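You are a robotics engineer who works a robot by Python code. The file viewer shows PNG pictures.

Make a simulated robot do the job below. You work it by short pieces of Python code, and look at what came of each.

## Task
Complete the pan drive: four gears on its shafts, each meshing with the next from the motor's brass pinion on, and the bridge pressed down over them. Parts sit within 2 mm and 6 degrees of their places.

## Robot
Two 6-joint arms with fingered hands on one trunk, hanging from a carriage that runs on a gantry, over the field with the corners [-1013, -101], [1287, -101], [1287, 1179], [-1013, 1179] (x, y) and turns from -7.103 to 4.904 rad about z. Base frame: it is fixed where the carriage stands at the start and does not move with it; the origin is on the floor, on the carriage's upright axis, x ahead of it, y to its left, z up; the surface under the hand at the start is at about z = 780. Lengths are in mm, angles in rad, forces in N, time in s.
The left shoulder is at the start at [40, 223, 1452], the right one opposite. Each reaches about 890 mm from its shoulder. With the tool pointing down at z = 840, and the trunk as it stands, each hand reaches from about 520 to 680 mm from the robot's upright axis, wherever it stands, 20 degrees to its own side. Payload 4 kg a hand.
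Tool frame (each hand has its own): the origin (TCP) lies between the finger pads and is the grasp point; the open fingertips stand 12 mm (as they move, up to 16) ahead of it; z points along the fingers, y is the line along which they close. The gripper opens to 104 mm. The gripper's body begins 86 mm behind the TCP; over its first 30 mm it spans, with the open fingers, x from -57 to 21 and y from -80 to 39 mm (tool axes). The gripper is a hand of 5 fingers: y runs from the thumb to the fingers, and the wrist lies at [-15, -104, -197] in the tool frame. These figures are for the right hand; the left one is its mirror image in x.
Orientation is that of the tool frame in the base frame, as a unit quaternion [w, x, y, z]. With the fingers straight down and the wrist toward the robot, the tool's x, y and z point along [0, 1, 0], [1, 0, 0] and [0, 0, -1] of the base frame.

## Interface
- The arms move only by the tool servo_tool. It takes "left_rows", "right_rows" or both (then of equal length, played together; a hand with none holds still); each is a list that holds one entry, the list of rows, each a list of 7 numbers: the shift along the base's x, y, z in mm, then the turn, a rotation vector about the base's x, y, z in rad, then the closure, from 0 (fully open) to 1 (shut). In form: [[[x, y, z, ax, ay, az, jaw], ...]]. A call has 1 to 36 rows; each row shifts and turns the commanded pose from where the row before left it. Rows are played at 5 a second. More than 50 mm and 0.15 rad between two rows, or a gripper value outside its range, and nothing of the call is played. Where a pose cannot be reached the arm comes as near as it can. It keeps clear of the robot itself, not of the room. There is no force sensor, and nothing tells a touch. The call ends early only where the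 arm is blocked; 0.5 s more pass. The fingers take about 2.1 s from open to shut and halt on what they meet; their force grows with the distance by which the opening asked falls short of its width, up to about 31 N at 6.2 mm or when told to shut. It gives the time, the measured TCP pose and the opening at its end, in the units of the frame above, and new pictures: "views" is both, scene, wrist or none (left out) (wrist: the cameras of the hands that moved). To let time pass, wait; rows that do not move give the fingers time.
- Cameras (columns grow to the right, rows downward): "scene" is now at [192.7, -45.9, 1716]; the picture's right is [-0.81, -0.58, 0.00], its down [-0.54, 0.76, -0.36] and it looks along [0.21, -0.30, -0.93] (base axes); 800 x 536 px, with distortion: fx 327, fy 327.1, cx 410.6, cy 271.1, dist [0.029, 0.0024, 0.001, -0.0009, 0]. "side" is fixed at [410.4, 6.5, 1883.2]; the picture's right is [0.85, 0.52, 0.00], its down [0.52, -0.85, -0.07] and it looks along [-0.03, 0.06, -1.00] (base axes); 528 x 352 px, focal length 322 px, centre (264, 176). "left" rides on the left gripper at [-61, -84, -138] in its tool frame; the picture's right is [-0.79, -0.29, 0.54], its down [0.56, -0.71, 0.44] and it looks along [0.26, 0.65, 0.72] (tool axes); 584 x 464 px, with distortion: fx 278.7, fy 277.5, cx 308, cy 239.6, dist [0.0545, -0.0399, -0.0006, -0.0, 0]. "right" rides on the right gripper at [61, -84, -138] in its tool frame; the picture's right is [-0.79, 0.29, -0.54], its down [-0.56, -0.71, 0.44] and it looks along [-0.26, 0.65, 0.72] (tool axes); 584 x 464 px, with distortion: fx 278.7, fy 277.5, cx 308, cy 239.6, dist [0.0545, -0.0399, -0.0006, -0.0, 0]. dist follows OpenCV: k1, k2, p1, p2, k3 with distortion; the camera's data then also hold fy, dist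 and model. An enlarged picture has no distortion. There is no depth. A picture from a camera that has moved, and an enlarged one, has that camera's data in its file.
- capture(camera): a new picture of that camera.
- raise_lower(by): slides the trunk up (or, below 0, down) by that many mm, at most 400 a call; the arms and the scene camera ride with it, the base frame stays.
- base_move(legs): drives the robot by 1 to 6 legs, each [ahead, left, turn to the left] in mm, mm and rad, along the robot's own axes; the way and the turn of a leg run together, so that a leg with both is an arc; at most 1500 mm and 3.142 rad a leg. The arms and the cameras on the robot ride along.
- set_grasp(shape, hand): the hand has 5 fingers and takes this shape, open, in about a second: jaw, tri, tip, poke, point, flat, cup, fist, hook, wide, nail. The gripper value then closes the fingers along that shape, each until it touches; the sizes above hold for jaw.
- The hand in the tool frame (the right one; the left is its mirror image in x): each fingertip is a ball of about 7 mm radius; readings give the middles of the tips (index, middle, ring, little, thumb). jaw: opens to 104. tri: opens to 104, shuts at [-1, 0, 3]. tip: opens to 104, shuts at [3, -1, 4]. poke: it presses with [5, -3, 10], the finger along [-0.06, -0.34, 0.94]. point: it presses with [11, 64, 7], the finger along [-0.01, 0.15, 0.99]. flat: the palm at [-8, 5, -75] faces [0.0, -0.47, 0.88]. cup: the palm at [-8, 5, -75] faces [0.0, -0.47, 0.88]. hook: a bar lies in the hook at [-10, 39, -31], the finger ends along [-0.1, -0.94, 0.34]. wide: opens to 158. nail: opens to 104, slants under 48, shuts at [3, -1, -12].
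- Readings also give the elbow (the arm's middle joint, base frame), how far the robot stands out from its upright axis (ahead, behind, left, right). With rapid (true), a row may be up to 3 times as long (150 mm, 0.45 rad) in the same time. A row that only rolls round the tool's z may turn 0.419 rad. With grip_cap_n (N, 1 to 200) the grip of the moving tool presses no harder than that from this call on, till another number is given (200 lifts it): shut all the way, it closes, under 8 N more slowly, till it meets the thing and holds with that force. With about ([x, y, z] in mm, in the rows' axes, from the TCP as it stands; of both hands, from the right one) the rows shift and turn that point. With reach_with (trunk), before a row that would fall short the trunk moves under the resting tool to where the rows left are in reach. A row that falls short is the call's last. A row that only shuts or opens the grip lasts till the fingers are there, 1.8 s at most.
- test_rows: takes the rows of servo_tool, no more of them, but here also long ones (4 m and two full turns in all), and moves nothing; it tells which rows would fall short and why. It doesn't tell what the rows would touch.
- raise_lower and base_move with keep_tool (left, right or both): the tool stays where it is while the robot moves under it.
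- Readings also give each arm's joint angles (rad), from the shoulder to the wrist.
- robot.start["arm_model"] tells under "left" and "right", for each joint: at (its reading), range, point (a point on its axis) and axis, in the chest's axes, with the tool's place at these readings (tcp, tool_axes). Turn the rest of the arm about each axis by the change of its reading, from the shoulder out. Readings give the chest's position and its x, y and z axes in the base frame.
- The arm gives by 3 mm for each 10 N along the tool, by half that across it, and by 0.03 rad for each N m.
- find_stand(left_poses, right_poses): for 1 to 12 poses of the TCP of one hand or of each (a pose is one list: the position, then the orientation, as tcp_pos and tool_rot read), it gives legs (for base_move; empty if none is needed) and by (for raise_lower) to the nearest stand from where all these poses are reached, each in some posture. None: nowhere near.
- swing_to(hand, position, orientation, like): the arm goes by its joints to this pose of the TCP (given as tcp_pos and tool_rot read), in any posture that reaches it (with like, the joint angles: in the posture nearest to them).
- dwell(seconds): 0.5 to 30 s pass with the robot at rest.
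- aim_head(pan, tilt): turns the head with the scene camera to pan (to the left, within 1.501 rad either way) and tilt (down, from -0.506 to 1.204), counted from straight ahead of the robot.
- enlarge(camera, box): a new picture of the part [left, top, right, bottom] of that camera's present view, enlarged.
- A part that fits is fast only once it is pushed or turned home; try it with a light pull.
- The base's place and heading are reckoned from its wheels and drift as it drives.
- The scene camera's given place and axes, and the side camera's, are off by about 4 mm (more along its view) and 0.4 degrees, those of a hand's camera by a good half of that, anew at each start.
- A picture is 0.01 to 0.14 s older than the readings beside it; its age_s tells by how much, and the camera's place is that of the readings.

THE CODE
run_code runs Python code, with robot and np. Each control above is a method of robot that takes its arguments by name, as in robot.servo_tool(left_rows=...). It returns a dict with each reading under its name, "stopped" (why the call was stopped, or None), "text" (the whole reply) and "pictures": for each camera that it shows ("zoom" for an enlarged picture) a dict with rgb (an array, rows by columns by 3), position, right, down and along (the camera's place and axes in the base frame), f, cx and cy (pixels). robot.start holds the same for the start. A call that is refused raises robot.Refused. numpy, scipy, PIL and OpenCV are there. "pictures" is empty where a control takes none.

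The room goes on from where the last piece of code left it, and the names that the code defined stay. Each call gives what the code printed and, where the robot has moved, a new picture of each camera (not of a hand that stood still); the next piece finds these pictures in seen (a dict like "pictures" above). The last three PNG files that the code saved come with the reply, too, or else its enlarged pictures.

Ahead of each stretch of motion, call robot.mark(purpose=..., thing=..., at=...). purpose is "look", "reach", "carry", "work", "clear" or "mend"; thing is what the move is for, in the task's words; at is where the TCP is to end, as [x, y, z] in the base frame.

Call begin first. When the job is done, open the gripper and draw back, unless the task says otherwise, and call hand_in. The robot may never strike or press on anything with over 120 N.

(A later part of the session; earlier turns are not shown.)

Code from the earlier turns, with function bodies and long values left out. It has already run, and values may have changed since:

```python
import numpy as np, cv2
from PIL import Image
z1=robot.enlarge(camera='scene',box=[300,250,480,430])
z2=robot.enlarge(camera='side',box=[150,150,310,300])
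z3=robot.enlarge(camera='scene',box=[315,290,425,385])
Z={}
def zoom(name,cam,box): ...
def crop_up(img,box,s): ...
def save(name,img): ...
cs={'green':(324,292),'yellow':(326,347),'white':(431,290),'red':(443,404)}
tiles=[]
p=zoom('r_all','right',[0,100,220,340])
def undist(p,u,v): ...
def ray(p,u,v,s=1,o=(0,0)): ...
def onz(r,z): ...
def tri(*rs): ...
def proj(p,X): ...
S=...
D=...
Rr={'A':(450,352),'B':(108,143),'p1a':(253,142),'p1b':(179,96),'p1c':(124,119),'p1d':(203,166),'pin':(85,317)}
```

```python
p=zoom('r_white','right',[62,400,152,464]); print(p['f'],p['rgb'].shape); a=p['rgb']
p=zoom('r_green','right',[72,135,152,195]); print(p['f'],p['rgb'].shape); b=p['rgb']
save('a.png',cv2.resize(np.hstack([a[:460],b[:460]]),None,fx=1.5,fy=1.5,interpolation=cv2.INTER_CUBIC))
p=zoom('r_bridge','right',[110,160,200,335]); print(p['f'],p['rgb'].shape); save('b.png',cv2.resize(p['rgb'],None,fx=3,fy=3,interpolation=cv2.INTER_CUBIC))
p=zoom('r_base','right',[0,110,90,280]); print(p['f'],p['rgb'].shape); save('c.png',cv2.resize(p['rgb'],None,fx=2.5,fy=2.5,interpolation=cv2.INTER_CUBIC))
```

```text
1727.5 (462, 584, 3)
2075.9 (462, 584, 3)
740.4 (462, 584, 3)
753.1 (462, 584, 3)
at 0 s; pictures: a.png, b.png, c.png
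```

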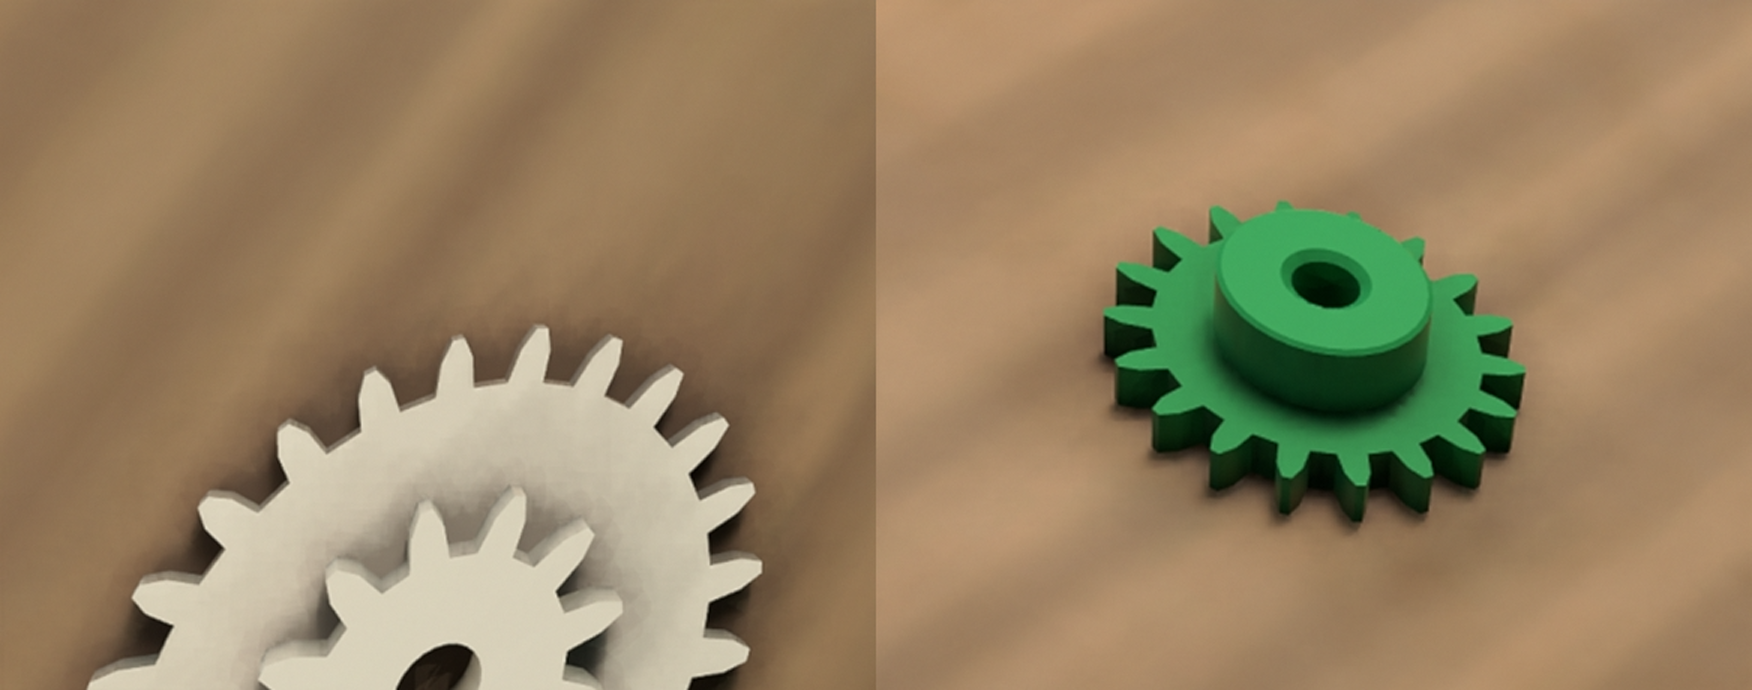

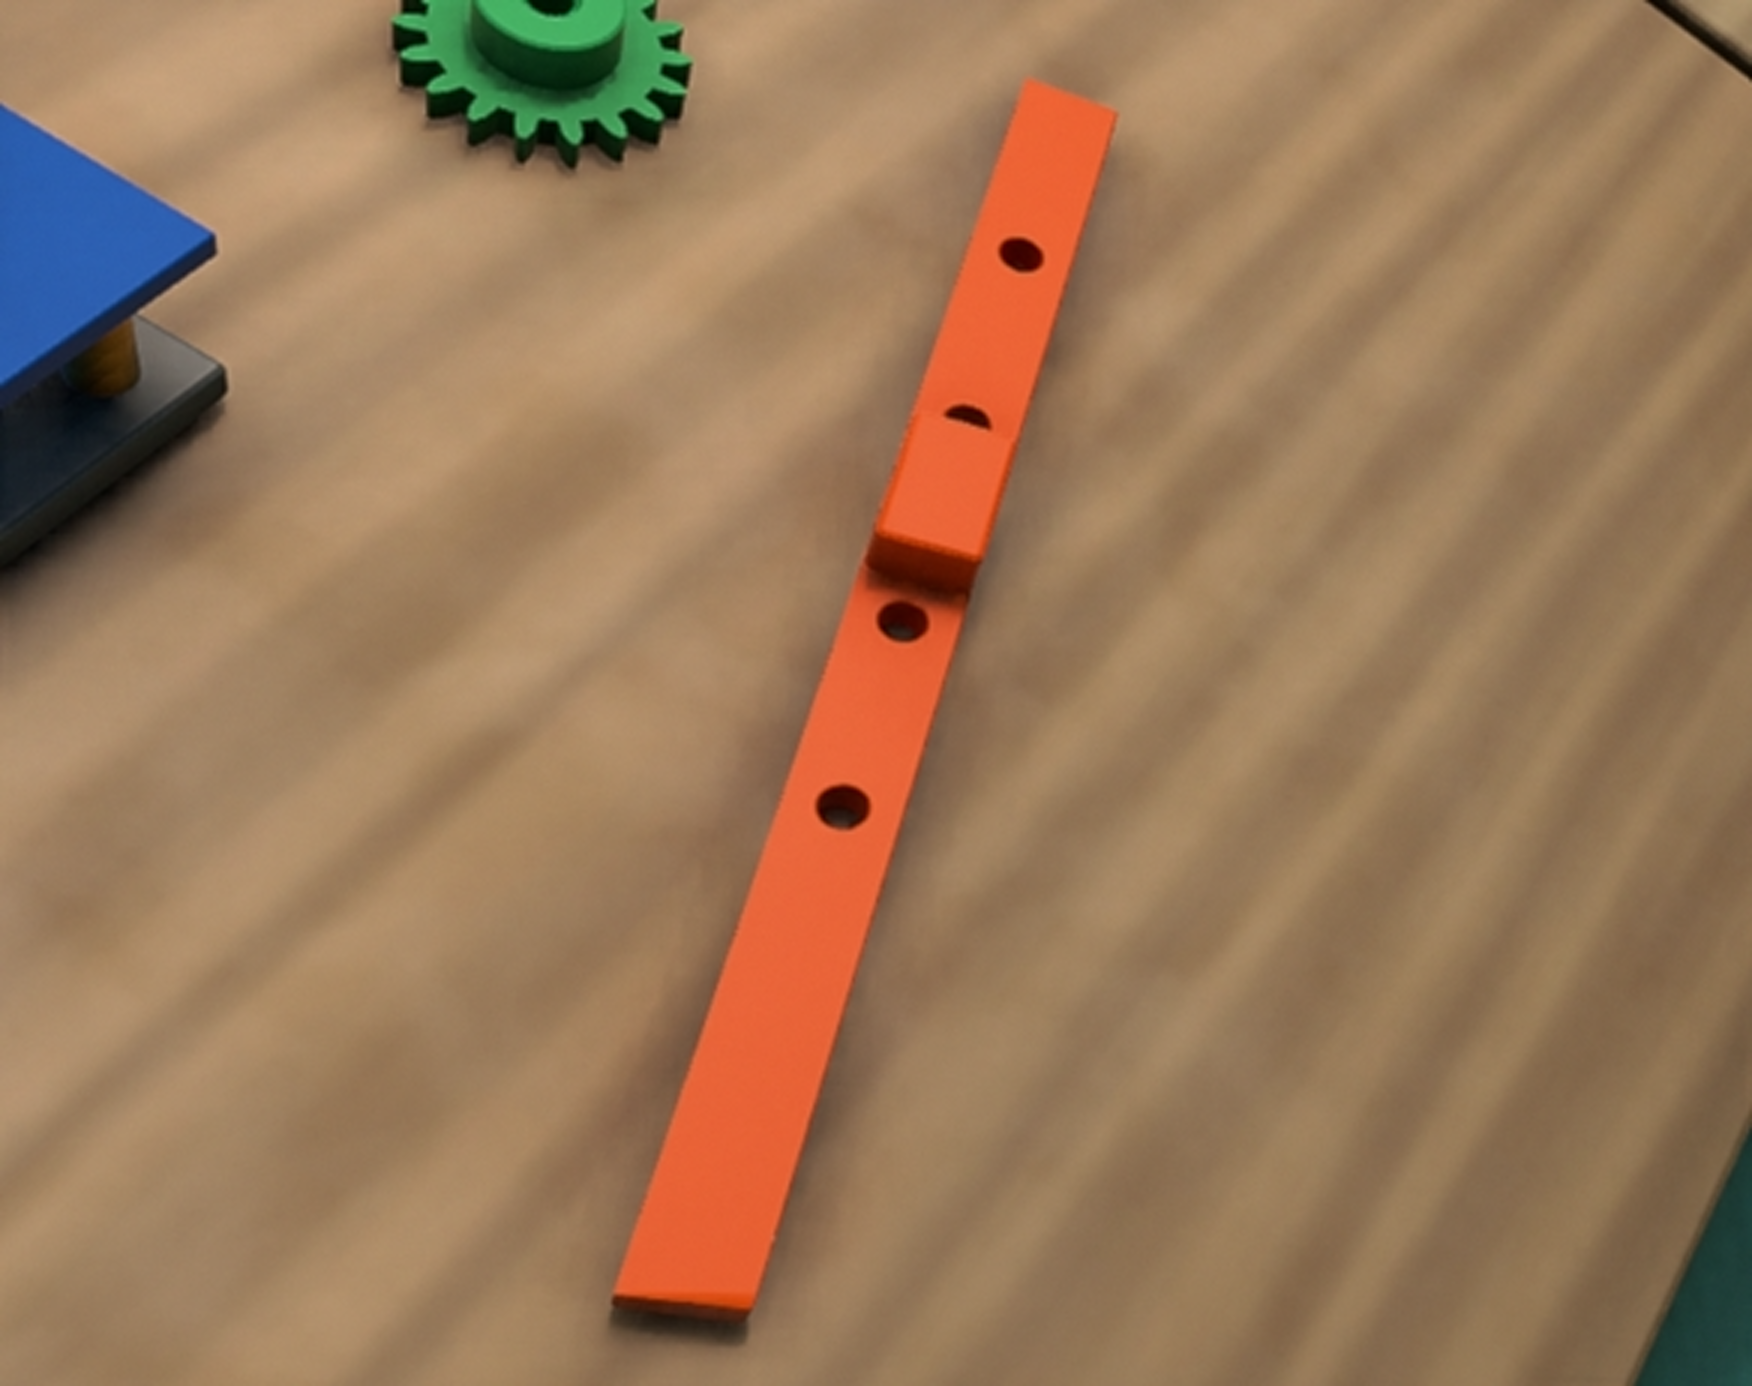

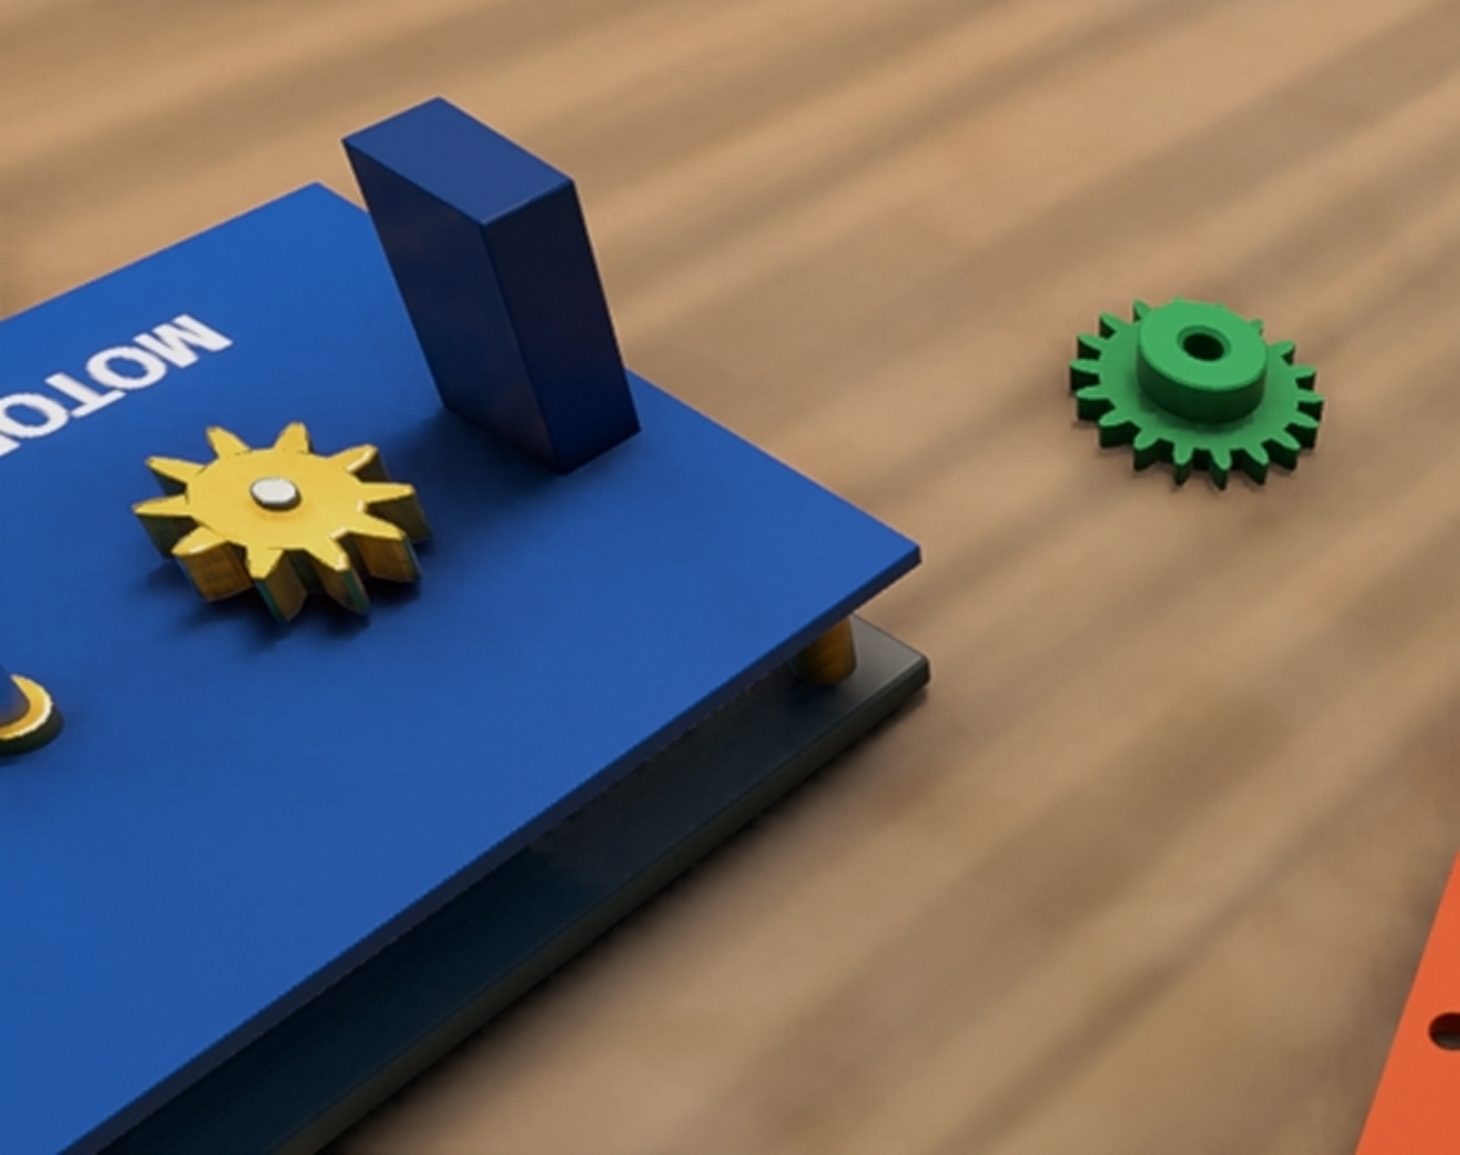

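```python
cd={'green':(282,258),'yellow':(273,210),'white':(188,267),'red':(176,174)}
tiles=[]
for k,(u,v) in cd.items():
    p=zoom('d_'+k,'side',[u-24,v-16,u+24,v+16])
    print(k,p['f'],p['cx'],p['cy'],p['rgb'].shape)
    tiles.append(crop_up(p['rgb'],(144,56,384,296),3))
save('a.png',np.vstack([np.hstack(tiles[:2]),np.hstack(tiles[2:])]))
p=zoom('d_bridge','side',[218,255,293,295]); print(p['f']); save('b.png',cv2.resize(p['rgb'],None,fx=3,fy=3,interpolation=cv2.INTER_CUBIC))
save('c.png',cv2.resize(Z['s_bridge']['rgb'][100:400],None,fx=2,fy=2,interpolation=cv2.INTER_CUBIC))
```

```text
green 3542.4 66.0 -726.0 (352, 528, 3)
yellow 3542.4 165.0 -198.0 (352, 528, 3)
white 3542.4 1100.0 -825.0 (352, 528, 3)
red 3542.4 1232.0 198.0 (352, 528, 3)
2267.1
at 0 s; pictures: a.png, b.png, c.png
```

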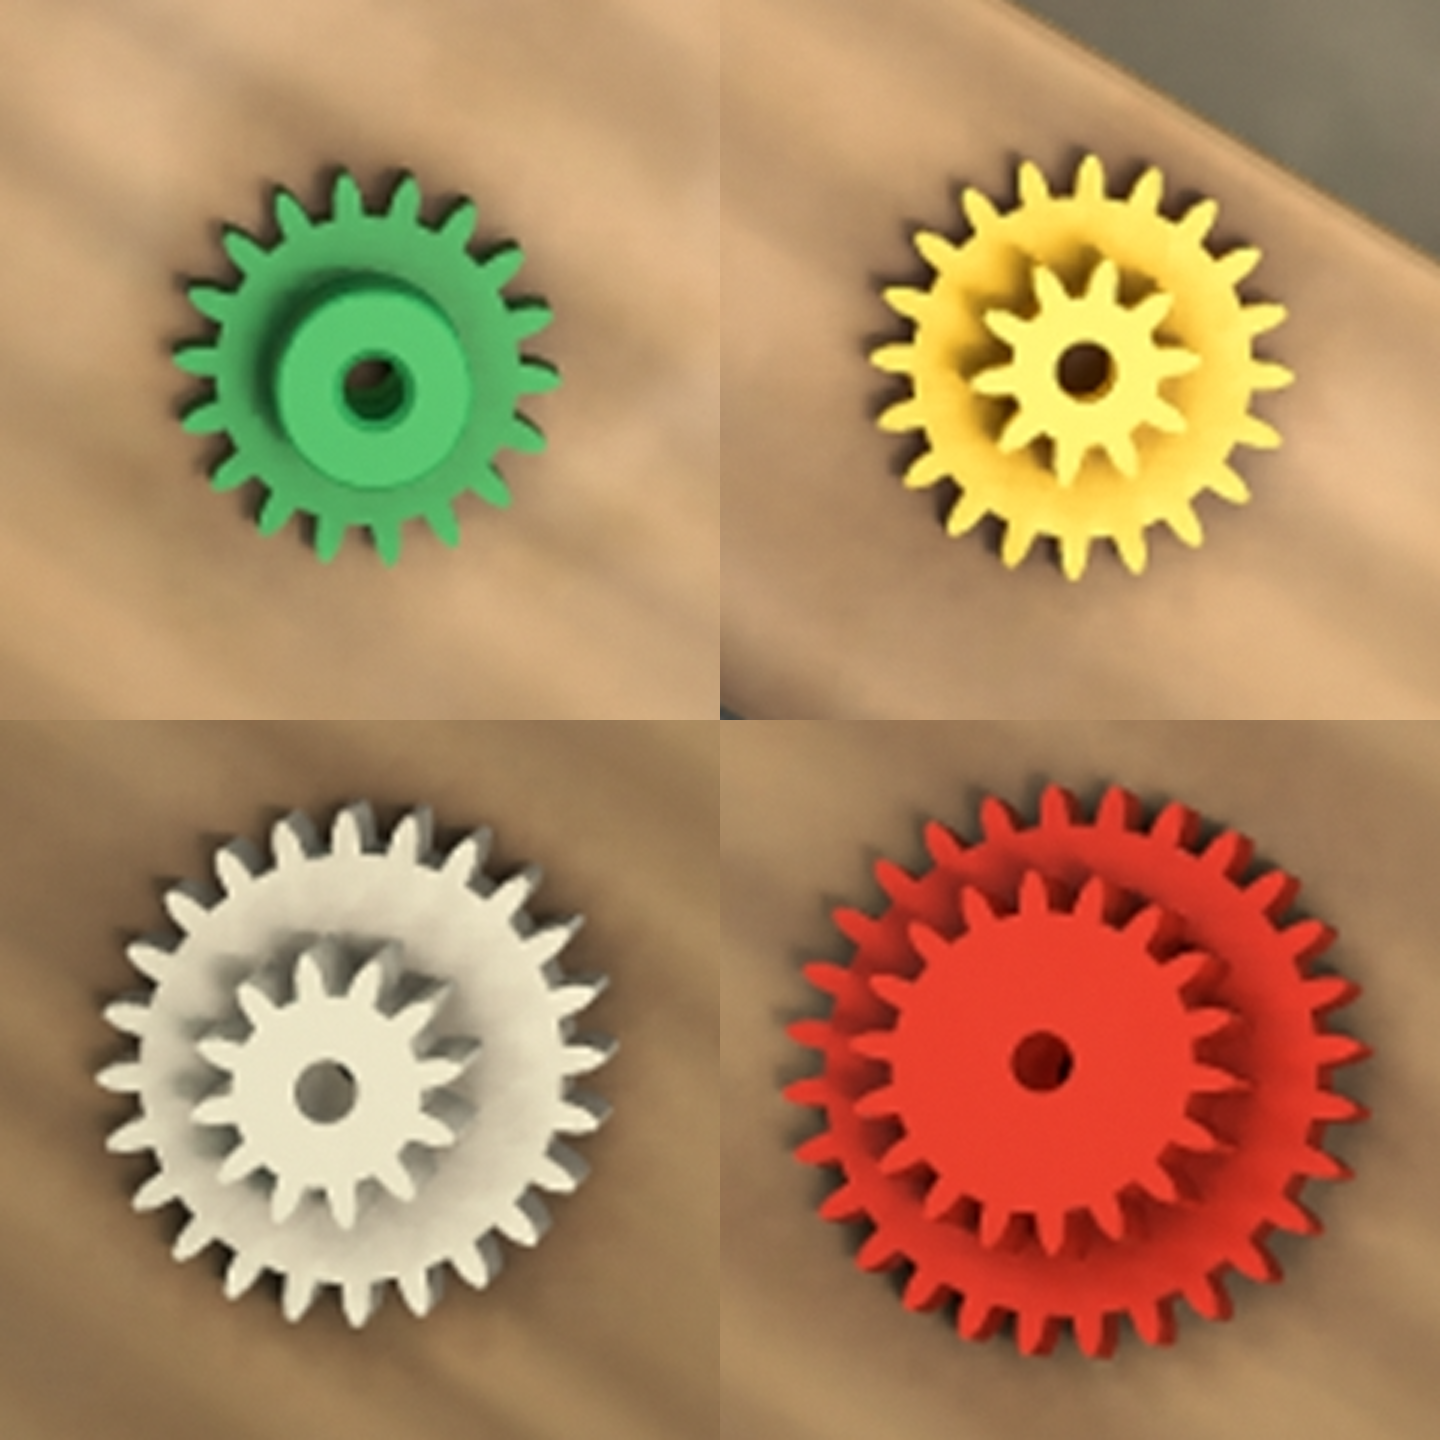

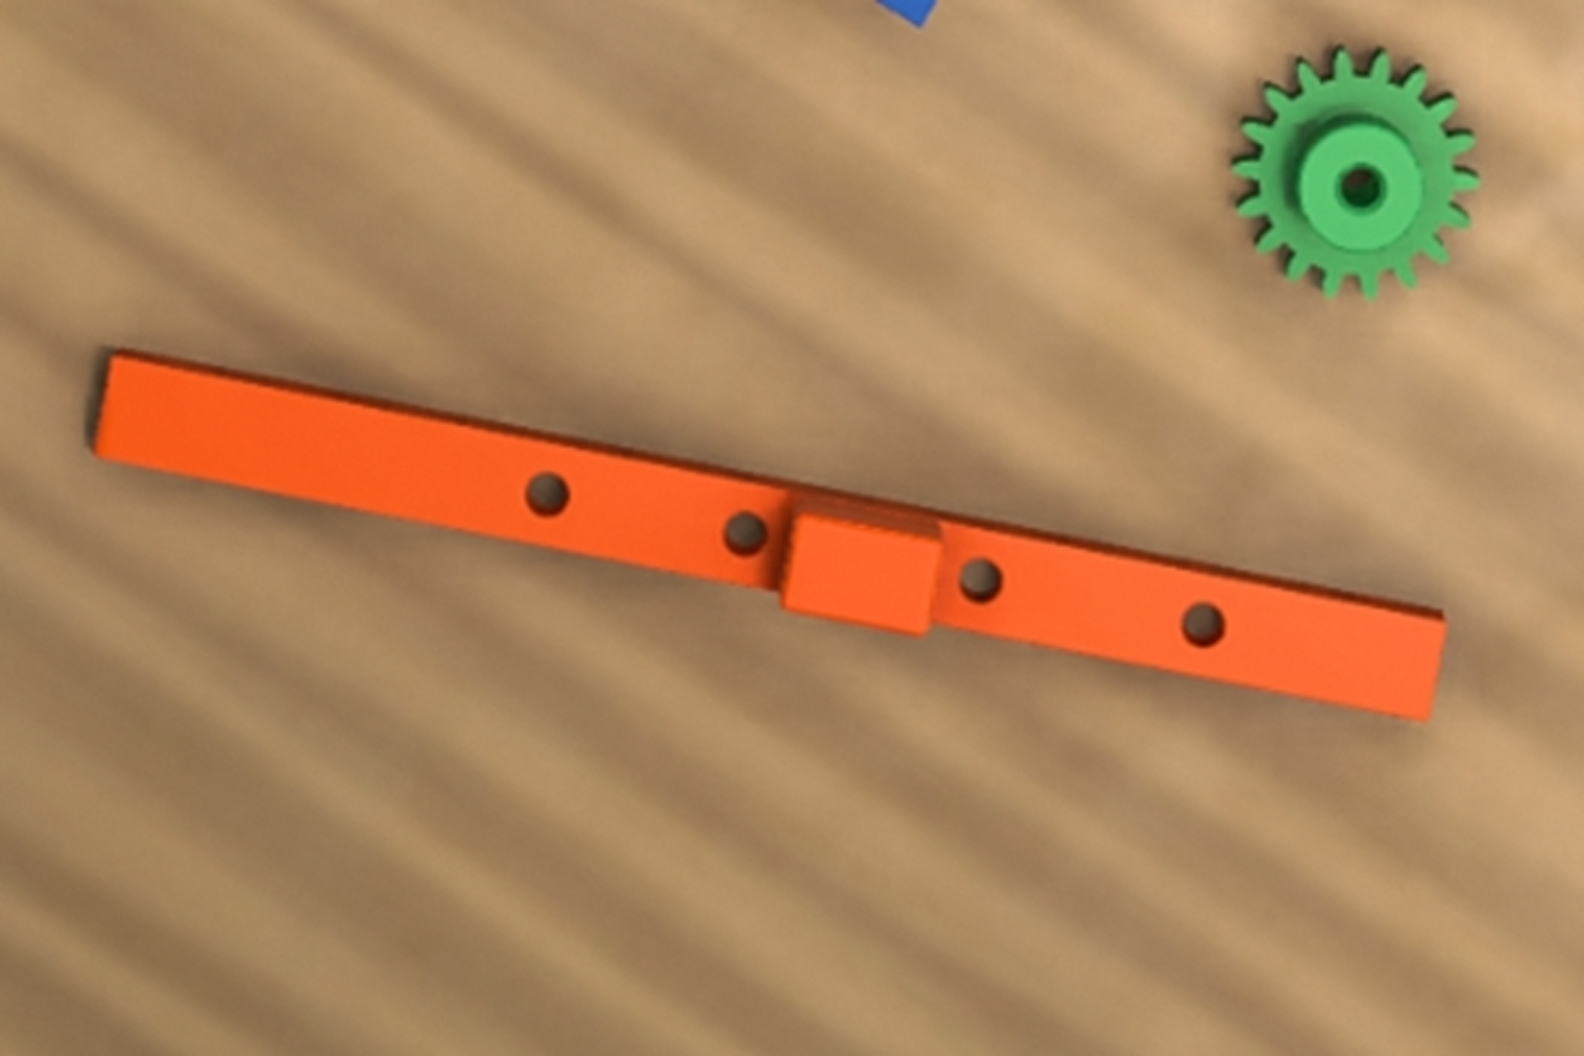

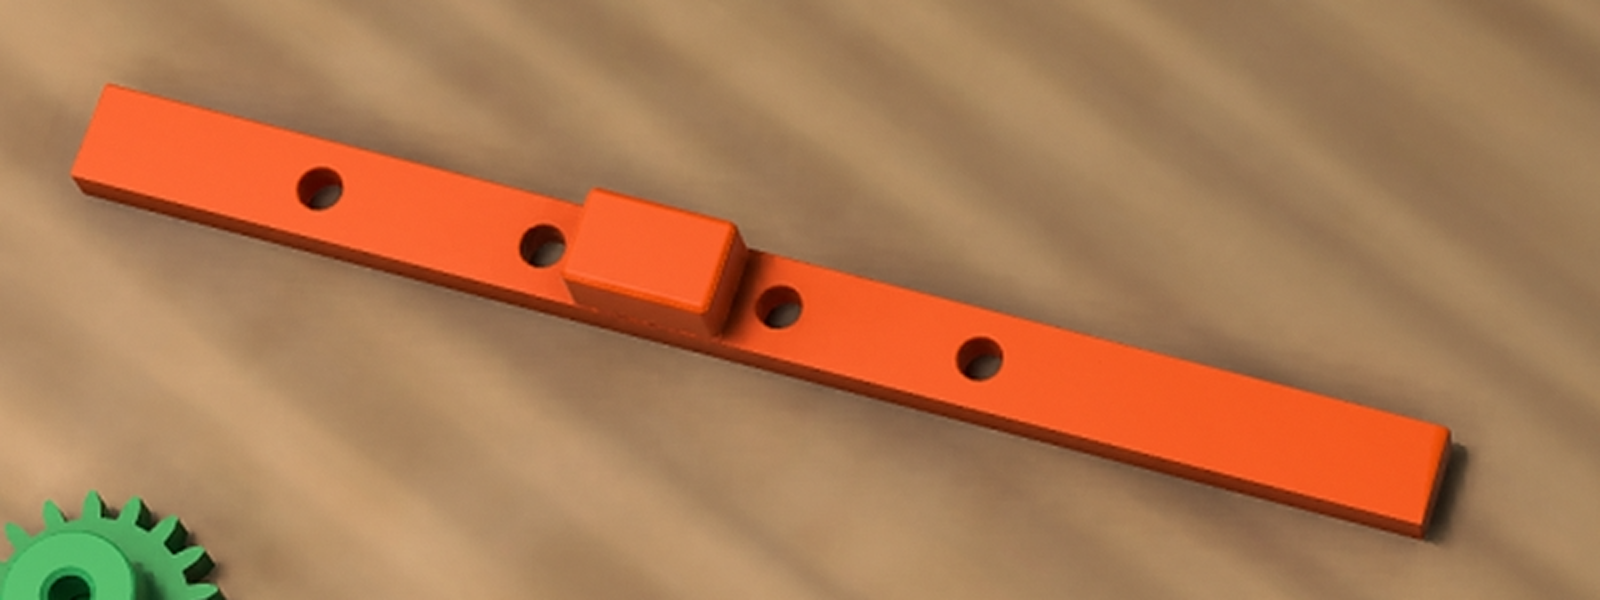

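```python
from scipy.optimize import least_squares
from scipy.spatial.transform import Rotation as Rot
obs=[] # (cam, picname, ptname,u,v)
def add(cam,pic,k,u,v,s=1,o=(0,0)): obs.append((cam,pic,k,(u+.5)/s+o[0],(v+.5)/s+o[1]))
for k in S:
    add('scene','s_base',k,*S[k],2); add('side','d_base',k,*D[k],3)
for k,uv in {'A':(919,546),'B':(318,182),'p1a':(573,180),'p1b':(439,97),'p1c':(343,140),'p1d':(484,224),'pin':(275,490),'green':(1202,343)}.items(): add('right','r_base',k,*uv,2.5)
for k,uv in {'green':(339,312),'yellow':(1034-720,340),'white':(356,1041-720),'red':(1071-720,1076-720)}.items(): add('scene','s_'+k,k,*uv,2,(220,89))
for k,uv in {'green':(374,389),'yellow':(1086-720,371),'white':(326,1091-720),'red':(1042-720,1061-720)}.items(): add('side','d_'+k,k,*uv,3,(144,56))
add('right','r_white','white',438,686,1.5)
for k,uv in {'h4':(319,188),'h3':(542,245),'h2':(779,307),'h1':(980,358),'ea':(107,84),'eb':(72,176),'ec':(1451,428),'ed':(1422,523)}.items(): add('scene','s_bridge',k,*uv,2,(0,100))
for k,uv in {'h4':(1203,625),'h3':(980,581),'h2':(745,533),'h1':(547,494),'ea':(1427,721),'eb':(1446,621),'ec':(94,456),'ed':(114,355)}.items(): add('side','d_bridge',k,*uv,3)
for k,uv in {'h4':(1021,254),'h2':(902,621),'h1':(843,807),'ea':(1117,112),'eb':(1028,77),'ec':(752,1308),'ed':(614,1297)}.items(): add('right','r_bridge',k,*uv,3)
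names=sorted(set(o[2] for o in obs)); cams=['scene','side','right']
def corr(p,c):
    q=dict(p); R=Rot.from_rotvec(c[3:]).as_matrix()
    q['position']=p['position']+c[:3]
    for a in('right','down','along'): q[a]=R@p[a]
    return q
X0={k:tri(*[ray(Z[o[1]],o[3],o[4]) for o in obs if o[2]==k])[0] for k in names}
def unpack(x): return {c:x[6*i:6*i+6] for i,c in enumerate(cams)},{k:x[18+3*i:21+3*i] for i,k in enumerate(names)}
def res(x):
    C,X=unpack(x); r=[]
    for cam,pic,k,u,v in obs:
        r+=list((proj(corr(Z[pic],C[cam]),X[k])[0]-(u,v))/0.5)
    for c in cams:
        s=0.6 if c=='right' else 1
        r+=list(C[c][:3]/(3*s))+list(C[c][3:]/(0.005*s))
    for grp in (['A','B','C','D'],['p1a','p1b','p1c','p1d'],['t1','t2','t3','t4'],['h1','h2','h3','h4','ea','eb','ec','ed'],['white','yellow','red']):
        zz=np.array([X[k][2] for k in grp]); r+=list((zz-zz.mean())/0.2)
    return np.array(r)
x0=np.concatenate([np.zeros(18)]+[X0[k] for k in names])
sol=least_squares(res,x0,x_scale=np.r_[np.tile([1,1,1,.001,.001,.001],3),np.ones(3*len(names))])
C0,X=unpack(sol.x)
print(np.sqrt(np.mean(sol.fun**2)))
for c in cams: print(c,C0[c][:3],np.degrees(C0[c][3:]))
for k in names: print(k,X[k])
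for a,b in [('pin','t1'),('t1','t2'),('t2','t3'),('t3','t4'),('h1','h2'),('h2','h3'),('h3','h4'),('ea','ec'),('ea','eb'),('A','B'),('A','D')]: print(a,b,np.linalg.norm((X[a]-X[b])[:2]).round(2))
```

```text
0.5550719637668251
scene [-1.57  2.5   2.36] [ 0.12 -0.06 -0.07]
side [ 1.63 -1.   -2.75] [ 0.07 -0.13 -0.08]
right [-0.02 -0.54  0.14] [-0.08  0.03  0.09]
A [ 498.23 -145.75  825.25]
B [498.26 -63.   825.31]
C [270.27 -63.14 825.18]
D [ 270.74 -145.79  825.23]
c1 [ 420.08 -104.29  829.63]
c2 [ 388.5  -103.97  837.56]
c3 [ 350.89 -103.93  847.15]
c4 [ 315.62 -104.13  853.93]
ea [ 624.94 -201.19  791.56]
eb [ 619.52 -186.63  791.56]
ec [ 424.6  -275.13  791.61]
ed [ 418.94 -260.56  791.57]
green [ 571.96 -134.68  802.28]
h1 [ 488.72 -243.16  791.62]
h2 [ 518.47 -232.09  791.63]
h3 [ 553.93 -219.22  791.61]
h4 [ 587.41 -206.8   791.61]
p1a [ 491.27 -112.09  876.37]
p1b [491.04 -96.92 876.48]
p1c [479.91 -96.87 876.41]
p1d [ 480.08 -112.2   876.42]
pin [ 453.83 -104.48  839.67]
red [117.8  -80.34 803.17]
t1 [ 420.28 -104.31  885.75]
t2 [ 388.63 -104.43  885.75]
t3 [ 351.02 -104.31  885.79]
t4 [ 315.24 -104.27  885.79]
white [ 317.66 -321.15  803.09]
yellow [463.06 -14.18 803.11]
pin t1 33.56
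t1 t2 31.65
t2 t3 37.6
t3 t4 35.79
h1 h2 31.74
h2 h3 37.73
h3 h4 35.71
ea ec 213.55
ea eb 15.53
A B 82.75
A D 227.49
at 0 s; pictures: none, as the robot has not moved
```

```python
AM=robot.start['arm_model']
def rotm(a,t):
    a=np.array(a,float);n=np.linalg.norm(a)
    if n<1e-9: return np.eye(3)
    a=a/n;K=np.array([[0,-a[2],a[1]],[a[2],0,-a[0]],[-a[1],a[0],0]])
    return np.eye(3)+np.sin(t)*K+(1-np.cos(t))*K@K
def fk(hand,q,full=False):
    m=AM[hand];R=np.eye(3);t=np.zeros(3);pts=[];axs=[]
    for i in range(7):
        p=np.array(m['point'][i]);a=np.array(m['axis'][i])
        pts.append(R@p+t);axs.append(R@a)
        Ri=rotm(a,q[i]-m['at'][i]); t=t+R@(p-Ri@p);R=R@Ri
    P=R@np.array(m['tcp'])+t;Q=R@np.array(m['tool_axes']).T
    return (P,Q,pts,axs) if full else (P,Q)
IDX=[0,1,3,4,5,6]
def ik(hand,P,Q,q0,n=60):
    q=np.array(q0,float);rg=np.array(AM[hand]['range'])
    for it in range(n):
        p,R,pts,axs=fk(hand,q,True)
        e=np.r_[P-p,300*Rot.from_matrix(Q@R.T).as_rotvec()]
        if np.linalg.norm(e)<0.05: break
        J=np.array([np.r_[np.cross(axs[i],p-pts[i]),300*axs[i]] for i in IDX]).T
        d=np.linalg.solve(J.T@J+100*np.eye(6),J.T@e); d*=min(1,0.3/np.abs(d).max())
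        q[IDX]+=d;q=np.clip(q,rg[:,0],rg[:,1])
    return q,np.linalg.norm(e)
R0=np.array([[0,1,0],[1,0,0],[0,0,-1.]]).T
def Rz(a): return rotm([0,0,1],a)
def down(yaw): return Rz(yaw)@R0   # yaw = direction of tool y in the base frame
def margin(hand,q):
    rg=np.array(AM[hand]['range']);return min(min(q[i]-rg[i,0],rg[i,1]-q[i]) for i in IDX)
for zc in (1452,1350,1250):
  for zt in (800,920):
    print('chest',zc,'tcp z',zt,' yaw range (deg) by (ahead,left)')
    for ah in (350,420,490,560,630,700):
        line=''
        for lf in (150,0,-150,-300,-450):
            P=np.array([ah,lf,zt-zc]);q,e=ik('right',P,down(np.arctan2(lf+223,ah)),AM['right']['at'])
            if e>1: line+='        --      ';continue
            y0=np.degrees(np.arctan2(lf+223,ah));lim=[]
            for sg in(-1,1):
                qq=q.copy();y=y0
                while abs(y-y0)<200:
                    q2,e=ik('right',P,down(np.radians(y+sg*10)),qq,25)
                    if e>1 or np.abs(q2-qq).max()>0.8:break
                    qq=q2;y+=sg*10
                lim.append(y)
            line+='   [%5.0f,%5.0f]'%tuple(lim)
        print(ah,line)
```

```text
chest 1452 tcp z 800  yaw range (deg) by (ahead,left)
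350         --              --         [  -38,  182]   [ -162,  168]   [ -183,  117]
420         --              --         [ -130,  150]   [ -160,  130]   [ -138,   62]
490         --              --         [  -92,   98]   [ -109,   81]   [  -95,   35]
560         --         [   -8,   42]   [  -53,   57]   [  -68,   42]   [  -52,   -2]
630         --              --              --              --              --      
700         --              --              --              --              --      
chest 1452 tcp z 920  yaw range (deg) by (ahead,left)
350         --              --              --         [ -132,  118]   [ -133,  127]
420         --              --         [   10,  120]   [ -130,  120]   [ -148,  132]
490         --              --         [  -12,  178]   [ -169,  161]   [ -155,   85]
560         --              --         [ -103,  107]   [ -118,   92]   [ -112,   58]
630         --              --         [  -63,   67]   [  -77,   53]   [  -70,   20]
700         --              --         [  -14,   16]   [  -26,    4]        --      
chest 1350 tcp z 800  yaw range (deg) by (ahead,left)
350         --              --         [   12,  112]   [ -132,  118]   [ -143,  127]
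420         --              --         [   -0,  130]   [ -140,  120]   [ -178,  152]
490         --              --         [  -22,  158]   [ -169,  141]   [ -145,   85]
560         --              --         [  -93,   97]   [ -108,   82]   [ -102,   48]
630         --         [   19,   49]   [  -53,   67]   [  -77,   43]   [  -60,   10]
700         --              --              --              --              --      
chest 1350 tcp z 920  yaw range (deg) by (ahead,left)
350         --              --              --         [ -112,  108]   [ -103,  -13]
420         --              --              --         [ -110,  100]   [ -108,  102]
490         --              --         [    8,   98]   [ -109,  101]   [ -125,   95]
560         --              --         [  -13,  147]   [ -158,  132]   [ -142,   78]
630         --              --         [  -93,   97]   [ -107,   83]   [ -100,   50]
700         --         [   18,   48]   [  -54,   56]   [  -66,   44]   [  -58,   12]
chest 1250 tcp z 800  yaw range (deg) by (ahead,left)
350         --              --              --         [ -112,  108]   [ -103,   57]
420         --              --              --         [ -110,  100]   [ -108,  102]
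490         --              --         [    8,   98]   [ -119,  101]   [ -135,  105]
560         --              --         [  -13,  137]   [ -148,  122]   [ -132,   78]
630         --              --         [  -83,   87]   [ -107,   73]   [ -100,   40]
700         --         [   18,   38]   [  -54,   46]   [  -66,   34]   [  -48,    2]
chest 1250 tcp z 920  yaw range (deg) by (ahead,left)
350         --              --              --              --              --      
420         --              --              --         [  -90,   90]   [  -78,  -28]
490         --              --              --         [  -89,   81]   [  -95,   85]
560         --              --         [    7,   77]   [  -98,   82]   [ -112,   88]
630         --              --         [  -23,  117]   [ -127,   93]   [ -120,   60]
700         --              --         [  -74,   76]   [  -86,   54]   [  -78,   32]
at 0 s; pictures: none, as the robot has not moved
```

```python
import time
def bfk(hand,q):
    m=AM[hand];N=len(q);R=np.tile(np.eye(3),(N,1,1));t=np.zeros((N,3));pts=[];axs=[]
    for i in IDX:
        p=np.array(m['point'][i]);a=np.array(m['axis'][i]);a=a/np.linalg.norm(a)
        pts.append(R@p+t);axs.append(R@a)
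        K=np.array([[0,-a[2],a[1]],[a[2],0,-a[0]],[-a[1],a[0],0]]);d=(q[:,i]-m['at'][i])[:,None,None]
        Ri=np.eye(3)+np.sin(d)*K+(1-np.cos(d))*(K@K)
        t=t+np.einsum('nij,nj->ni',R,p-Ri@p);R=R@Ri
    return R@np.array(m['tcp'])+t,R@np.array(m['tool_axes']).T,np.stack(pts,1),np.stack(axs,1)
def bik(hand,P,Q,q,n=25):
    q=q.copy();rg=np.array(AM[hand]['range'])
    for it in range(n):
        p,R,pts,axs=bfk(hand,q)
        E=Q@R.transpose(0,2,1)
        w=0.5*np.stack([E[:,2,1]-E[:,1,2],E[:,0,2]-E[:,2,0],E[:,1,0]-E[:,0,1]],1)
        e=np.concatenate([P-p,300*w],1)
        J=np.concatenate([np.cross(axs,p[:,None]-pts),300*axs],2)
        d=np.linalg.solve(J@J.transpose(0,2,1)+50*np.eye(6),(J@e[:,:,None]))[:,:,0]
        d*=np.minimum(1,0.35/np.abs(d).max(1))[:,None]
        q[:,IDX]+=d;q=np.clip(q,rg[:,0],rg[:,1])
    err=np.linalg.norm(e,axis=1)+100*(np.einsum('nii->n',E)<2.9)
    mg=np.minimum(q-rg[:,0],rg[:,1]-q)[:,IDX]
    mg[:,2]=np.minimum(mg[:,2],q[:,3]-0.35)
    return q,err,mg.min(1)
def bdown(y):
    c,s=np.cos(y),np.sin(y);o=0*y
    return np.stack([np.stack([-s,c,o],1),np.stack([c,s,o],1),np.stack([o,o,o-1],1)],2)
# table of joint margin over (ahead,left,dz,yaw)
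t0=time.time()
ah=np.arange(100,761,30);lf=np.arange(-720,-29,30);dz=np.arange(-700,-379,40);yw=np.arange(-180,181,15)
A,L,Dz=[g.ravel() for g in np.meshgrid(ah,lf,dz,indexing='ij')];P=np.stack([A,L,Dz],1).astype(float)
M=np.zeros((len(P),len(yw)))
qa=np.tile(AM['right']['at'],(len(P),1))
q0,e,mg=bik('right',P,bdown(np.zeros(len(P))),qa,30);i0=list(yw).index(0);M[:,i0]=np.where(e<2,mg,-.3)
for sg in(-1,1):
    q=q0;i=i0+sg
    while 0<=i<len(yw):
        q,e,mg=bik('right',P,bdown(np.full(len(P),np.radians(yw[i]))),q,8);M[:,i]=np.where(e<2,mg,-.3);i+=sg
print(time.time()-t0)
from scipy.interpolate import RegularGridInterpolator as RGI
MI=RGI((ah,lf,dz,yw),M.reshape(len(ah),len(lf),len(dz),len(yw)),bounds_error=False,fill_value=-1)
XR,YR,ZC=[g.ravel() for g in np.meshgrid(np.arange(-300,801,20),np.arange(0,601,20),np.arange(1330,1481,30),indexing='ij')]
def mar(h,x,y,zs,yaws,anyy=False):
    c,s=np.cos(np.radians(h)),np.sin(np.radians(h));a=c*(x-XR)+s*(y-YR);l=-s*(x-XR)+c*(y-YR)
    o=np.array([np.min([MI(np.stack([a,l,z-ZC,np.full(len(a),w-h)],1)) for z in zs],0) for w in yaws])
    return o.max(0) if anyy else o.min(0)
for h in range(-105,16,15):
    g={'w':mar(h,318,-321,[808,920],[-120,-90,-60,-30,0],True),'y':mar(h,463,-14,[808,920],[-180,-15,0],True),'r':mar(h,118,-80,[808,920],[-150,-120,-90,-60,-30,0],True),'g':mar(h,572,-135,[808,920],[-90,-70,-50],True),
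       's1':mar(h,420,-104,[850,920],[-100,-80]),'s4':mar(h,315,-104,[870,920],[-100,-80])}
    b1=np.minimum(mar(h,536,-226,[808,920],[-70]),mar(h,370,-104,[890,930],[90]))
    b2=np.minimum(mar(h,536,-226,[808,920],[-250]),mar(h,370,-104,[890,930],[-90]))
    G=np.min(list(g.values()),0)
    G3=np.min([g[k] for k in g if k!='r'],0)
    for nm,T in(('gears',G),('all b1',np.minimum(G,b1)),('all b2',np.minimum(G,b2)),('b1',b1),('b2',b2),('nored+b1',np.minimum(G3,b1))):
        i=T.argmax()
        if T[i]>-0.05: print(h,nm,T[i].round(2),XR[i],YR[i],ZC[i])
```

```text
5.625568628311157
-105 gears 0.31 800 40 1480
-90 gears 0.39 780 200 1450
-75 gears 0.29 660 320 1450
-75 b1 0.24 800 140 1480
-60 gears 0.31 520 400 1420
-60 b1 0.47 800 260 1480
-60 nored+b1 0.04 660 320 1480
-45 gears 0.31 380 420 1450
-45 b1 0.49 640 340 1480
-45 nored+b1 0.18 520 360 1480
-30 gears 0.33 260 380 1480
-30 all b1 0.09 300 440 1450
-30 b1 0.52 520 420 1480
-30 nored+b1 0.3 360 340 1480
-15 gears 0.32 120 340 1450
-15 all b1 0.22 120 320 1450
-15 b1 0.59 280 340 1480
-15 nored+b1 0.44 220 360 1480
0 gears 0.24 0 280 1420
0 all b1 0.19 0 260 1420
0 b1 0.63 120 300 1450
0 nored+b1 0.37 120 280 1480
15 gears 0.11 -60 180 1450
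15 all b1 0.11 -60 180 1450
15 b1 0.56 0 180 1450
15 nored+b1 0.24 0 200 1480
at 0 s; pictures: none, as the robot has not moved
```

```python
p=zoom('d_aisle','side',[330,0,528,132]); save('a.png',cv2.resize(p['rgb'],None,fx=2,fy=2,interpolation=cv2.INTER_CUBIC))
XR,YR,ZC=[g.ravel() for g in np.meshgrid(np.arange(-100,301,10),np.arange(150,451,10),np.array([1452]),indexing='ij')]
for h in (-25,-20,-15,-10,-5,0):
    g={'w':mar(h,318,-321,[808,920],[-90]),'y':mar(h,463,-14,[808,920],[0]),'r':mar(h,118,-80,[808,920],[-120,-90,-60],True),'g':mar(h,572,-135,[808,920],[-70]),
       's1':mar(h,420,-104,[850,930],[-100,-80]),'s4':mar(h,315,-104,[870,930],[-100,-80]),'bp':mar(h,536,-226,[808,920],[-70]),'bl':mar(h,370,-104,[890,930],[90])}
    T=np.min(list(g.values()),0);i=T.argmax()
    print(h,XR[i],YR[i],{k:round(float(v[i]),2) for k,v in g.items()})
```

```text
-25 230 400 {'w': 0.53, 'y': 0.53, 'r': 0.19, 'g': 0.36, 's1': 0.42, 's4': 0.51, 'bp': 0.27, 'bl': 0.14}
-20 170 360 {'w': 0.66, 'y': 0.45, 'r': 0.25, 'g': 0.28, 's1': 0.34, 's4': 0.44, 'bp': 0.23, 'bl': 0.17}
-15 120 320 {'w': 0.73, 'y': 0.37, 'r': 0.34, 'g': 0.19, 's1': 0.28, 's4': 0.34, 'bp': 0.21, 'bl': 0.22}
-10 80 290 {'w': 0.67, 'y': 0.33, 'r': 0.3, 'g': 0.12, 's1': 0.27, 's4': 0.3, 'bp': 0.16, 'bl': 0.28}
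-5 50 300 {'w': 0.67, 'y': 0.44, 'r': 0.3, 'g': 0.01, 's1': 0.33, 's4': 0.34, 'bp': 0.04, 'bl': 0.38}
0 10 200 {'w': 0.5, 'y': 0.22, 'r': 0.01, 'g': -0.07, 's1': 0.21, 's4': 0.15, 'bp': 0.18, 'bl': 0.38}
at 0 s; pictures: a.png
```

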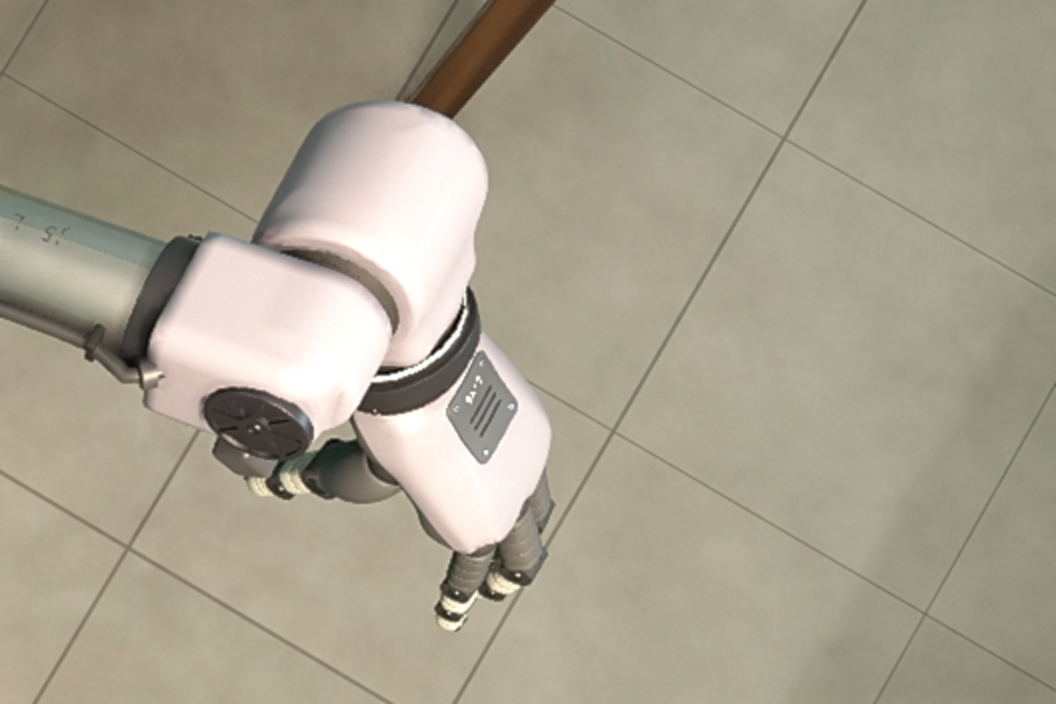

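```python
def q2R(q): return Rot.from_quat([q[1],q[2],q[3],q[0]]).as_matrix()
last=robot.start
def test_seq(stand,seq,start=None):
    xr,yr,h=stand;h=np.radians(h)
    P=np.array(last['right_tcp_pos']);yaw=0;rows=[]
    for (x,y,z,w) in seq:
        p=Rz(-h)@np.array([x-xr,y-yr,z]);w=np.radians(w)-h
        rows.append([*map(float,p-P),0,0,float(w-yaw),0.5]);P=p;yaw=w
    return robot.test_rows(right_rows=[rows])
st=(140,335,-17)
seq=[(318,-321,900,-90),(318,-321,800,-90),(318,-321,930,-90),(420,-104,930,-100),(420,-104,840,-100),(420,-104,930,-80),(463,-14,900,0),(463,-14,800,0),(463,-14,930,0),(388,-104,930,-90),(388,-104,850,-90),(388,-104,930,-90),(118,-80,900,-90),(118,-80,800,-90),(118,-80,930,-90),(351,-104,930,-90),(351,-104,860,-90),(351,-104,930,-90),(572,-135,900,-70),(572,-135,800,-70),(572,-135,930,-70)]
r=test_seq(st,seq);print(r['text'])
seq=[(315,-104,930,-90),(315,-104,860,-90),(315,-104,930,-90),(536,-226,900,-70),(536,-226,795,-70),(536,-226,930,-70),(450,-170,940,10),(370,-104,930,90),(370,-104,880,90),(370,-104,930,90),(420,-104,930,0),(420,-104,880,0)]
r=test_seq(st,seq);print(r['text'])
```

```text
every row is in reach
right fingertips at the last pose, as now bent (base frame): [[594.0, -364.0, 927.0], [578.0, -377.0, 926.0], [562.0, -390.0, 930.0], [540.0, -401.0, 948.0], [515.0, -277.0, 928.0]]
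every row is in reach
right fingertips at the last pose, as now bent (base frame): [[449.0, -311.0, 877.0], [456.0, -331.0, 876.0], [462.0, -351.0, 880.0], [465.0, -375.0, 898.0], [340.0, -356.0, 878.0]]
at 0 s; pictures: scene, side
```

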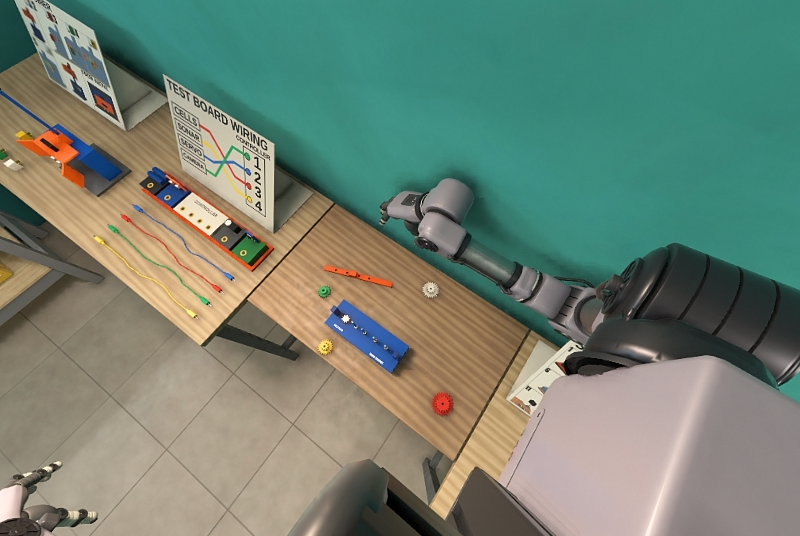

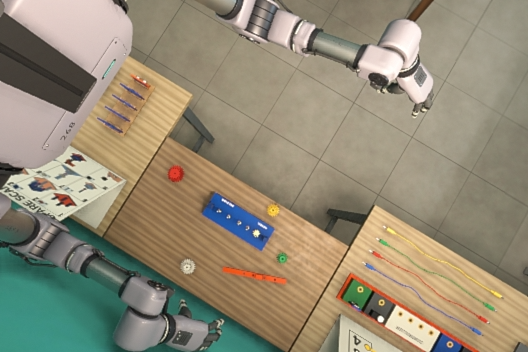

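```python
robot.mark(purpose='reach',thing='white gear (first gear of the pan drive)',at=[318,-321,860])
r=robot.base_move(legs=[[89,353,float(np.radians(-17))]]);print(r['text']);last=r
```

```text
t: 2.6
left_tcp_pos: [830.6, 571.4, 1024.7]
left_tool_rot: [0.0, 0.804, 0.595, 0.0]
left_grip_width: 103.8
left_shape: jaw
left_fingertips: [[-11.4, 58.3, 2.3], [10.0, 59.1, 3.8], [31.2, 59.3, 0.4], [55.2, 54.8, -18.0], [0.0, -58.8, 1.4]]
left_joint angles: [0.38, 0.387, 0.0, 1.461, 0.401, -1.203, -0.045]
left_elbow: [421.7, 618.6, 1168.5]
right_tcp_pos: [454.1, -121.7, 996.1]
right_tool_rot: [-0.001, 0.803, 0.595, 0.0]
right_grip_width: 103.2
right_shape: jaw
right_fingertips: [[11.2, 57.4, 3.1], [-9.9, 58.5, 4.0], [-30.1, 59.4, -0.7], [-54.6, 55.1, -18.7], [-0.1, -58.1, 1.3]]
right_joint angles: [-0.157, 0.34, 0.0, 2.039, 0.25, -1.216, 0.161]
right_elbow: [57.2, 10.4, 1126.1]
trunk travel left (down, up): [-625.0, 175.0]
robot x, y, heading: [140.1, 336.5, -0.297]
stands out: [669.0, 94.0, 487.0, 409.0]
chest position: [140.3, 336.6, 1451.2]
chest axes: [[0.9568, -0.2907, 0.0001], [0.2907, 0.9568, 0.0002], [-0.0001, -0.0002, 1.0]]
head pan, tilt: [-0.951, 1.201]
at 3 s; pictures: scene, right, left, side
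```

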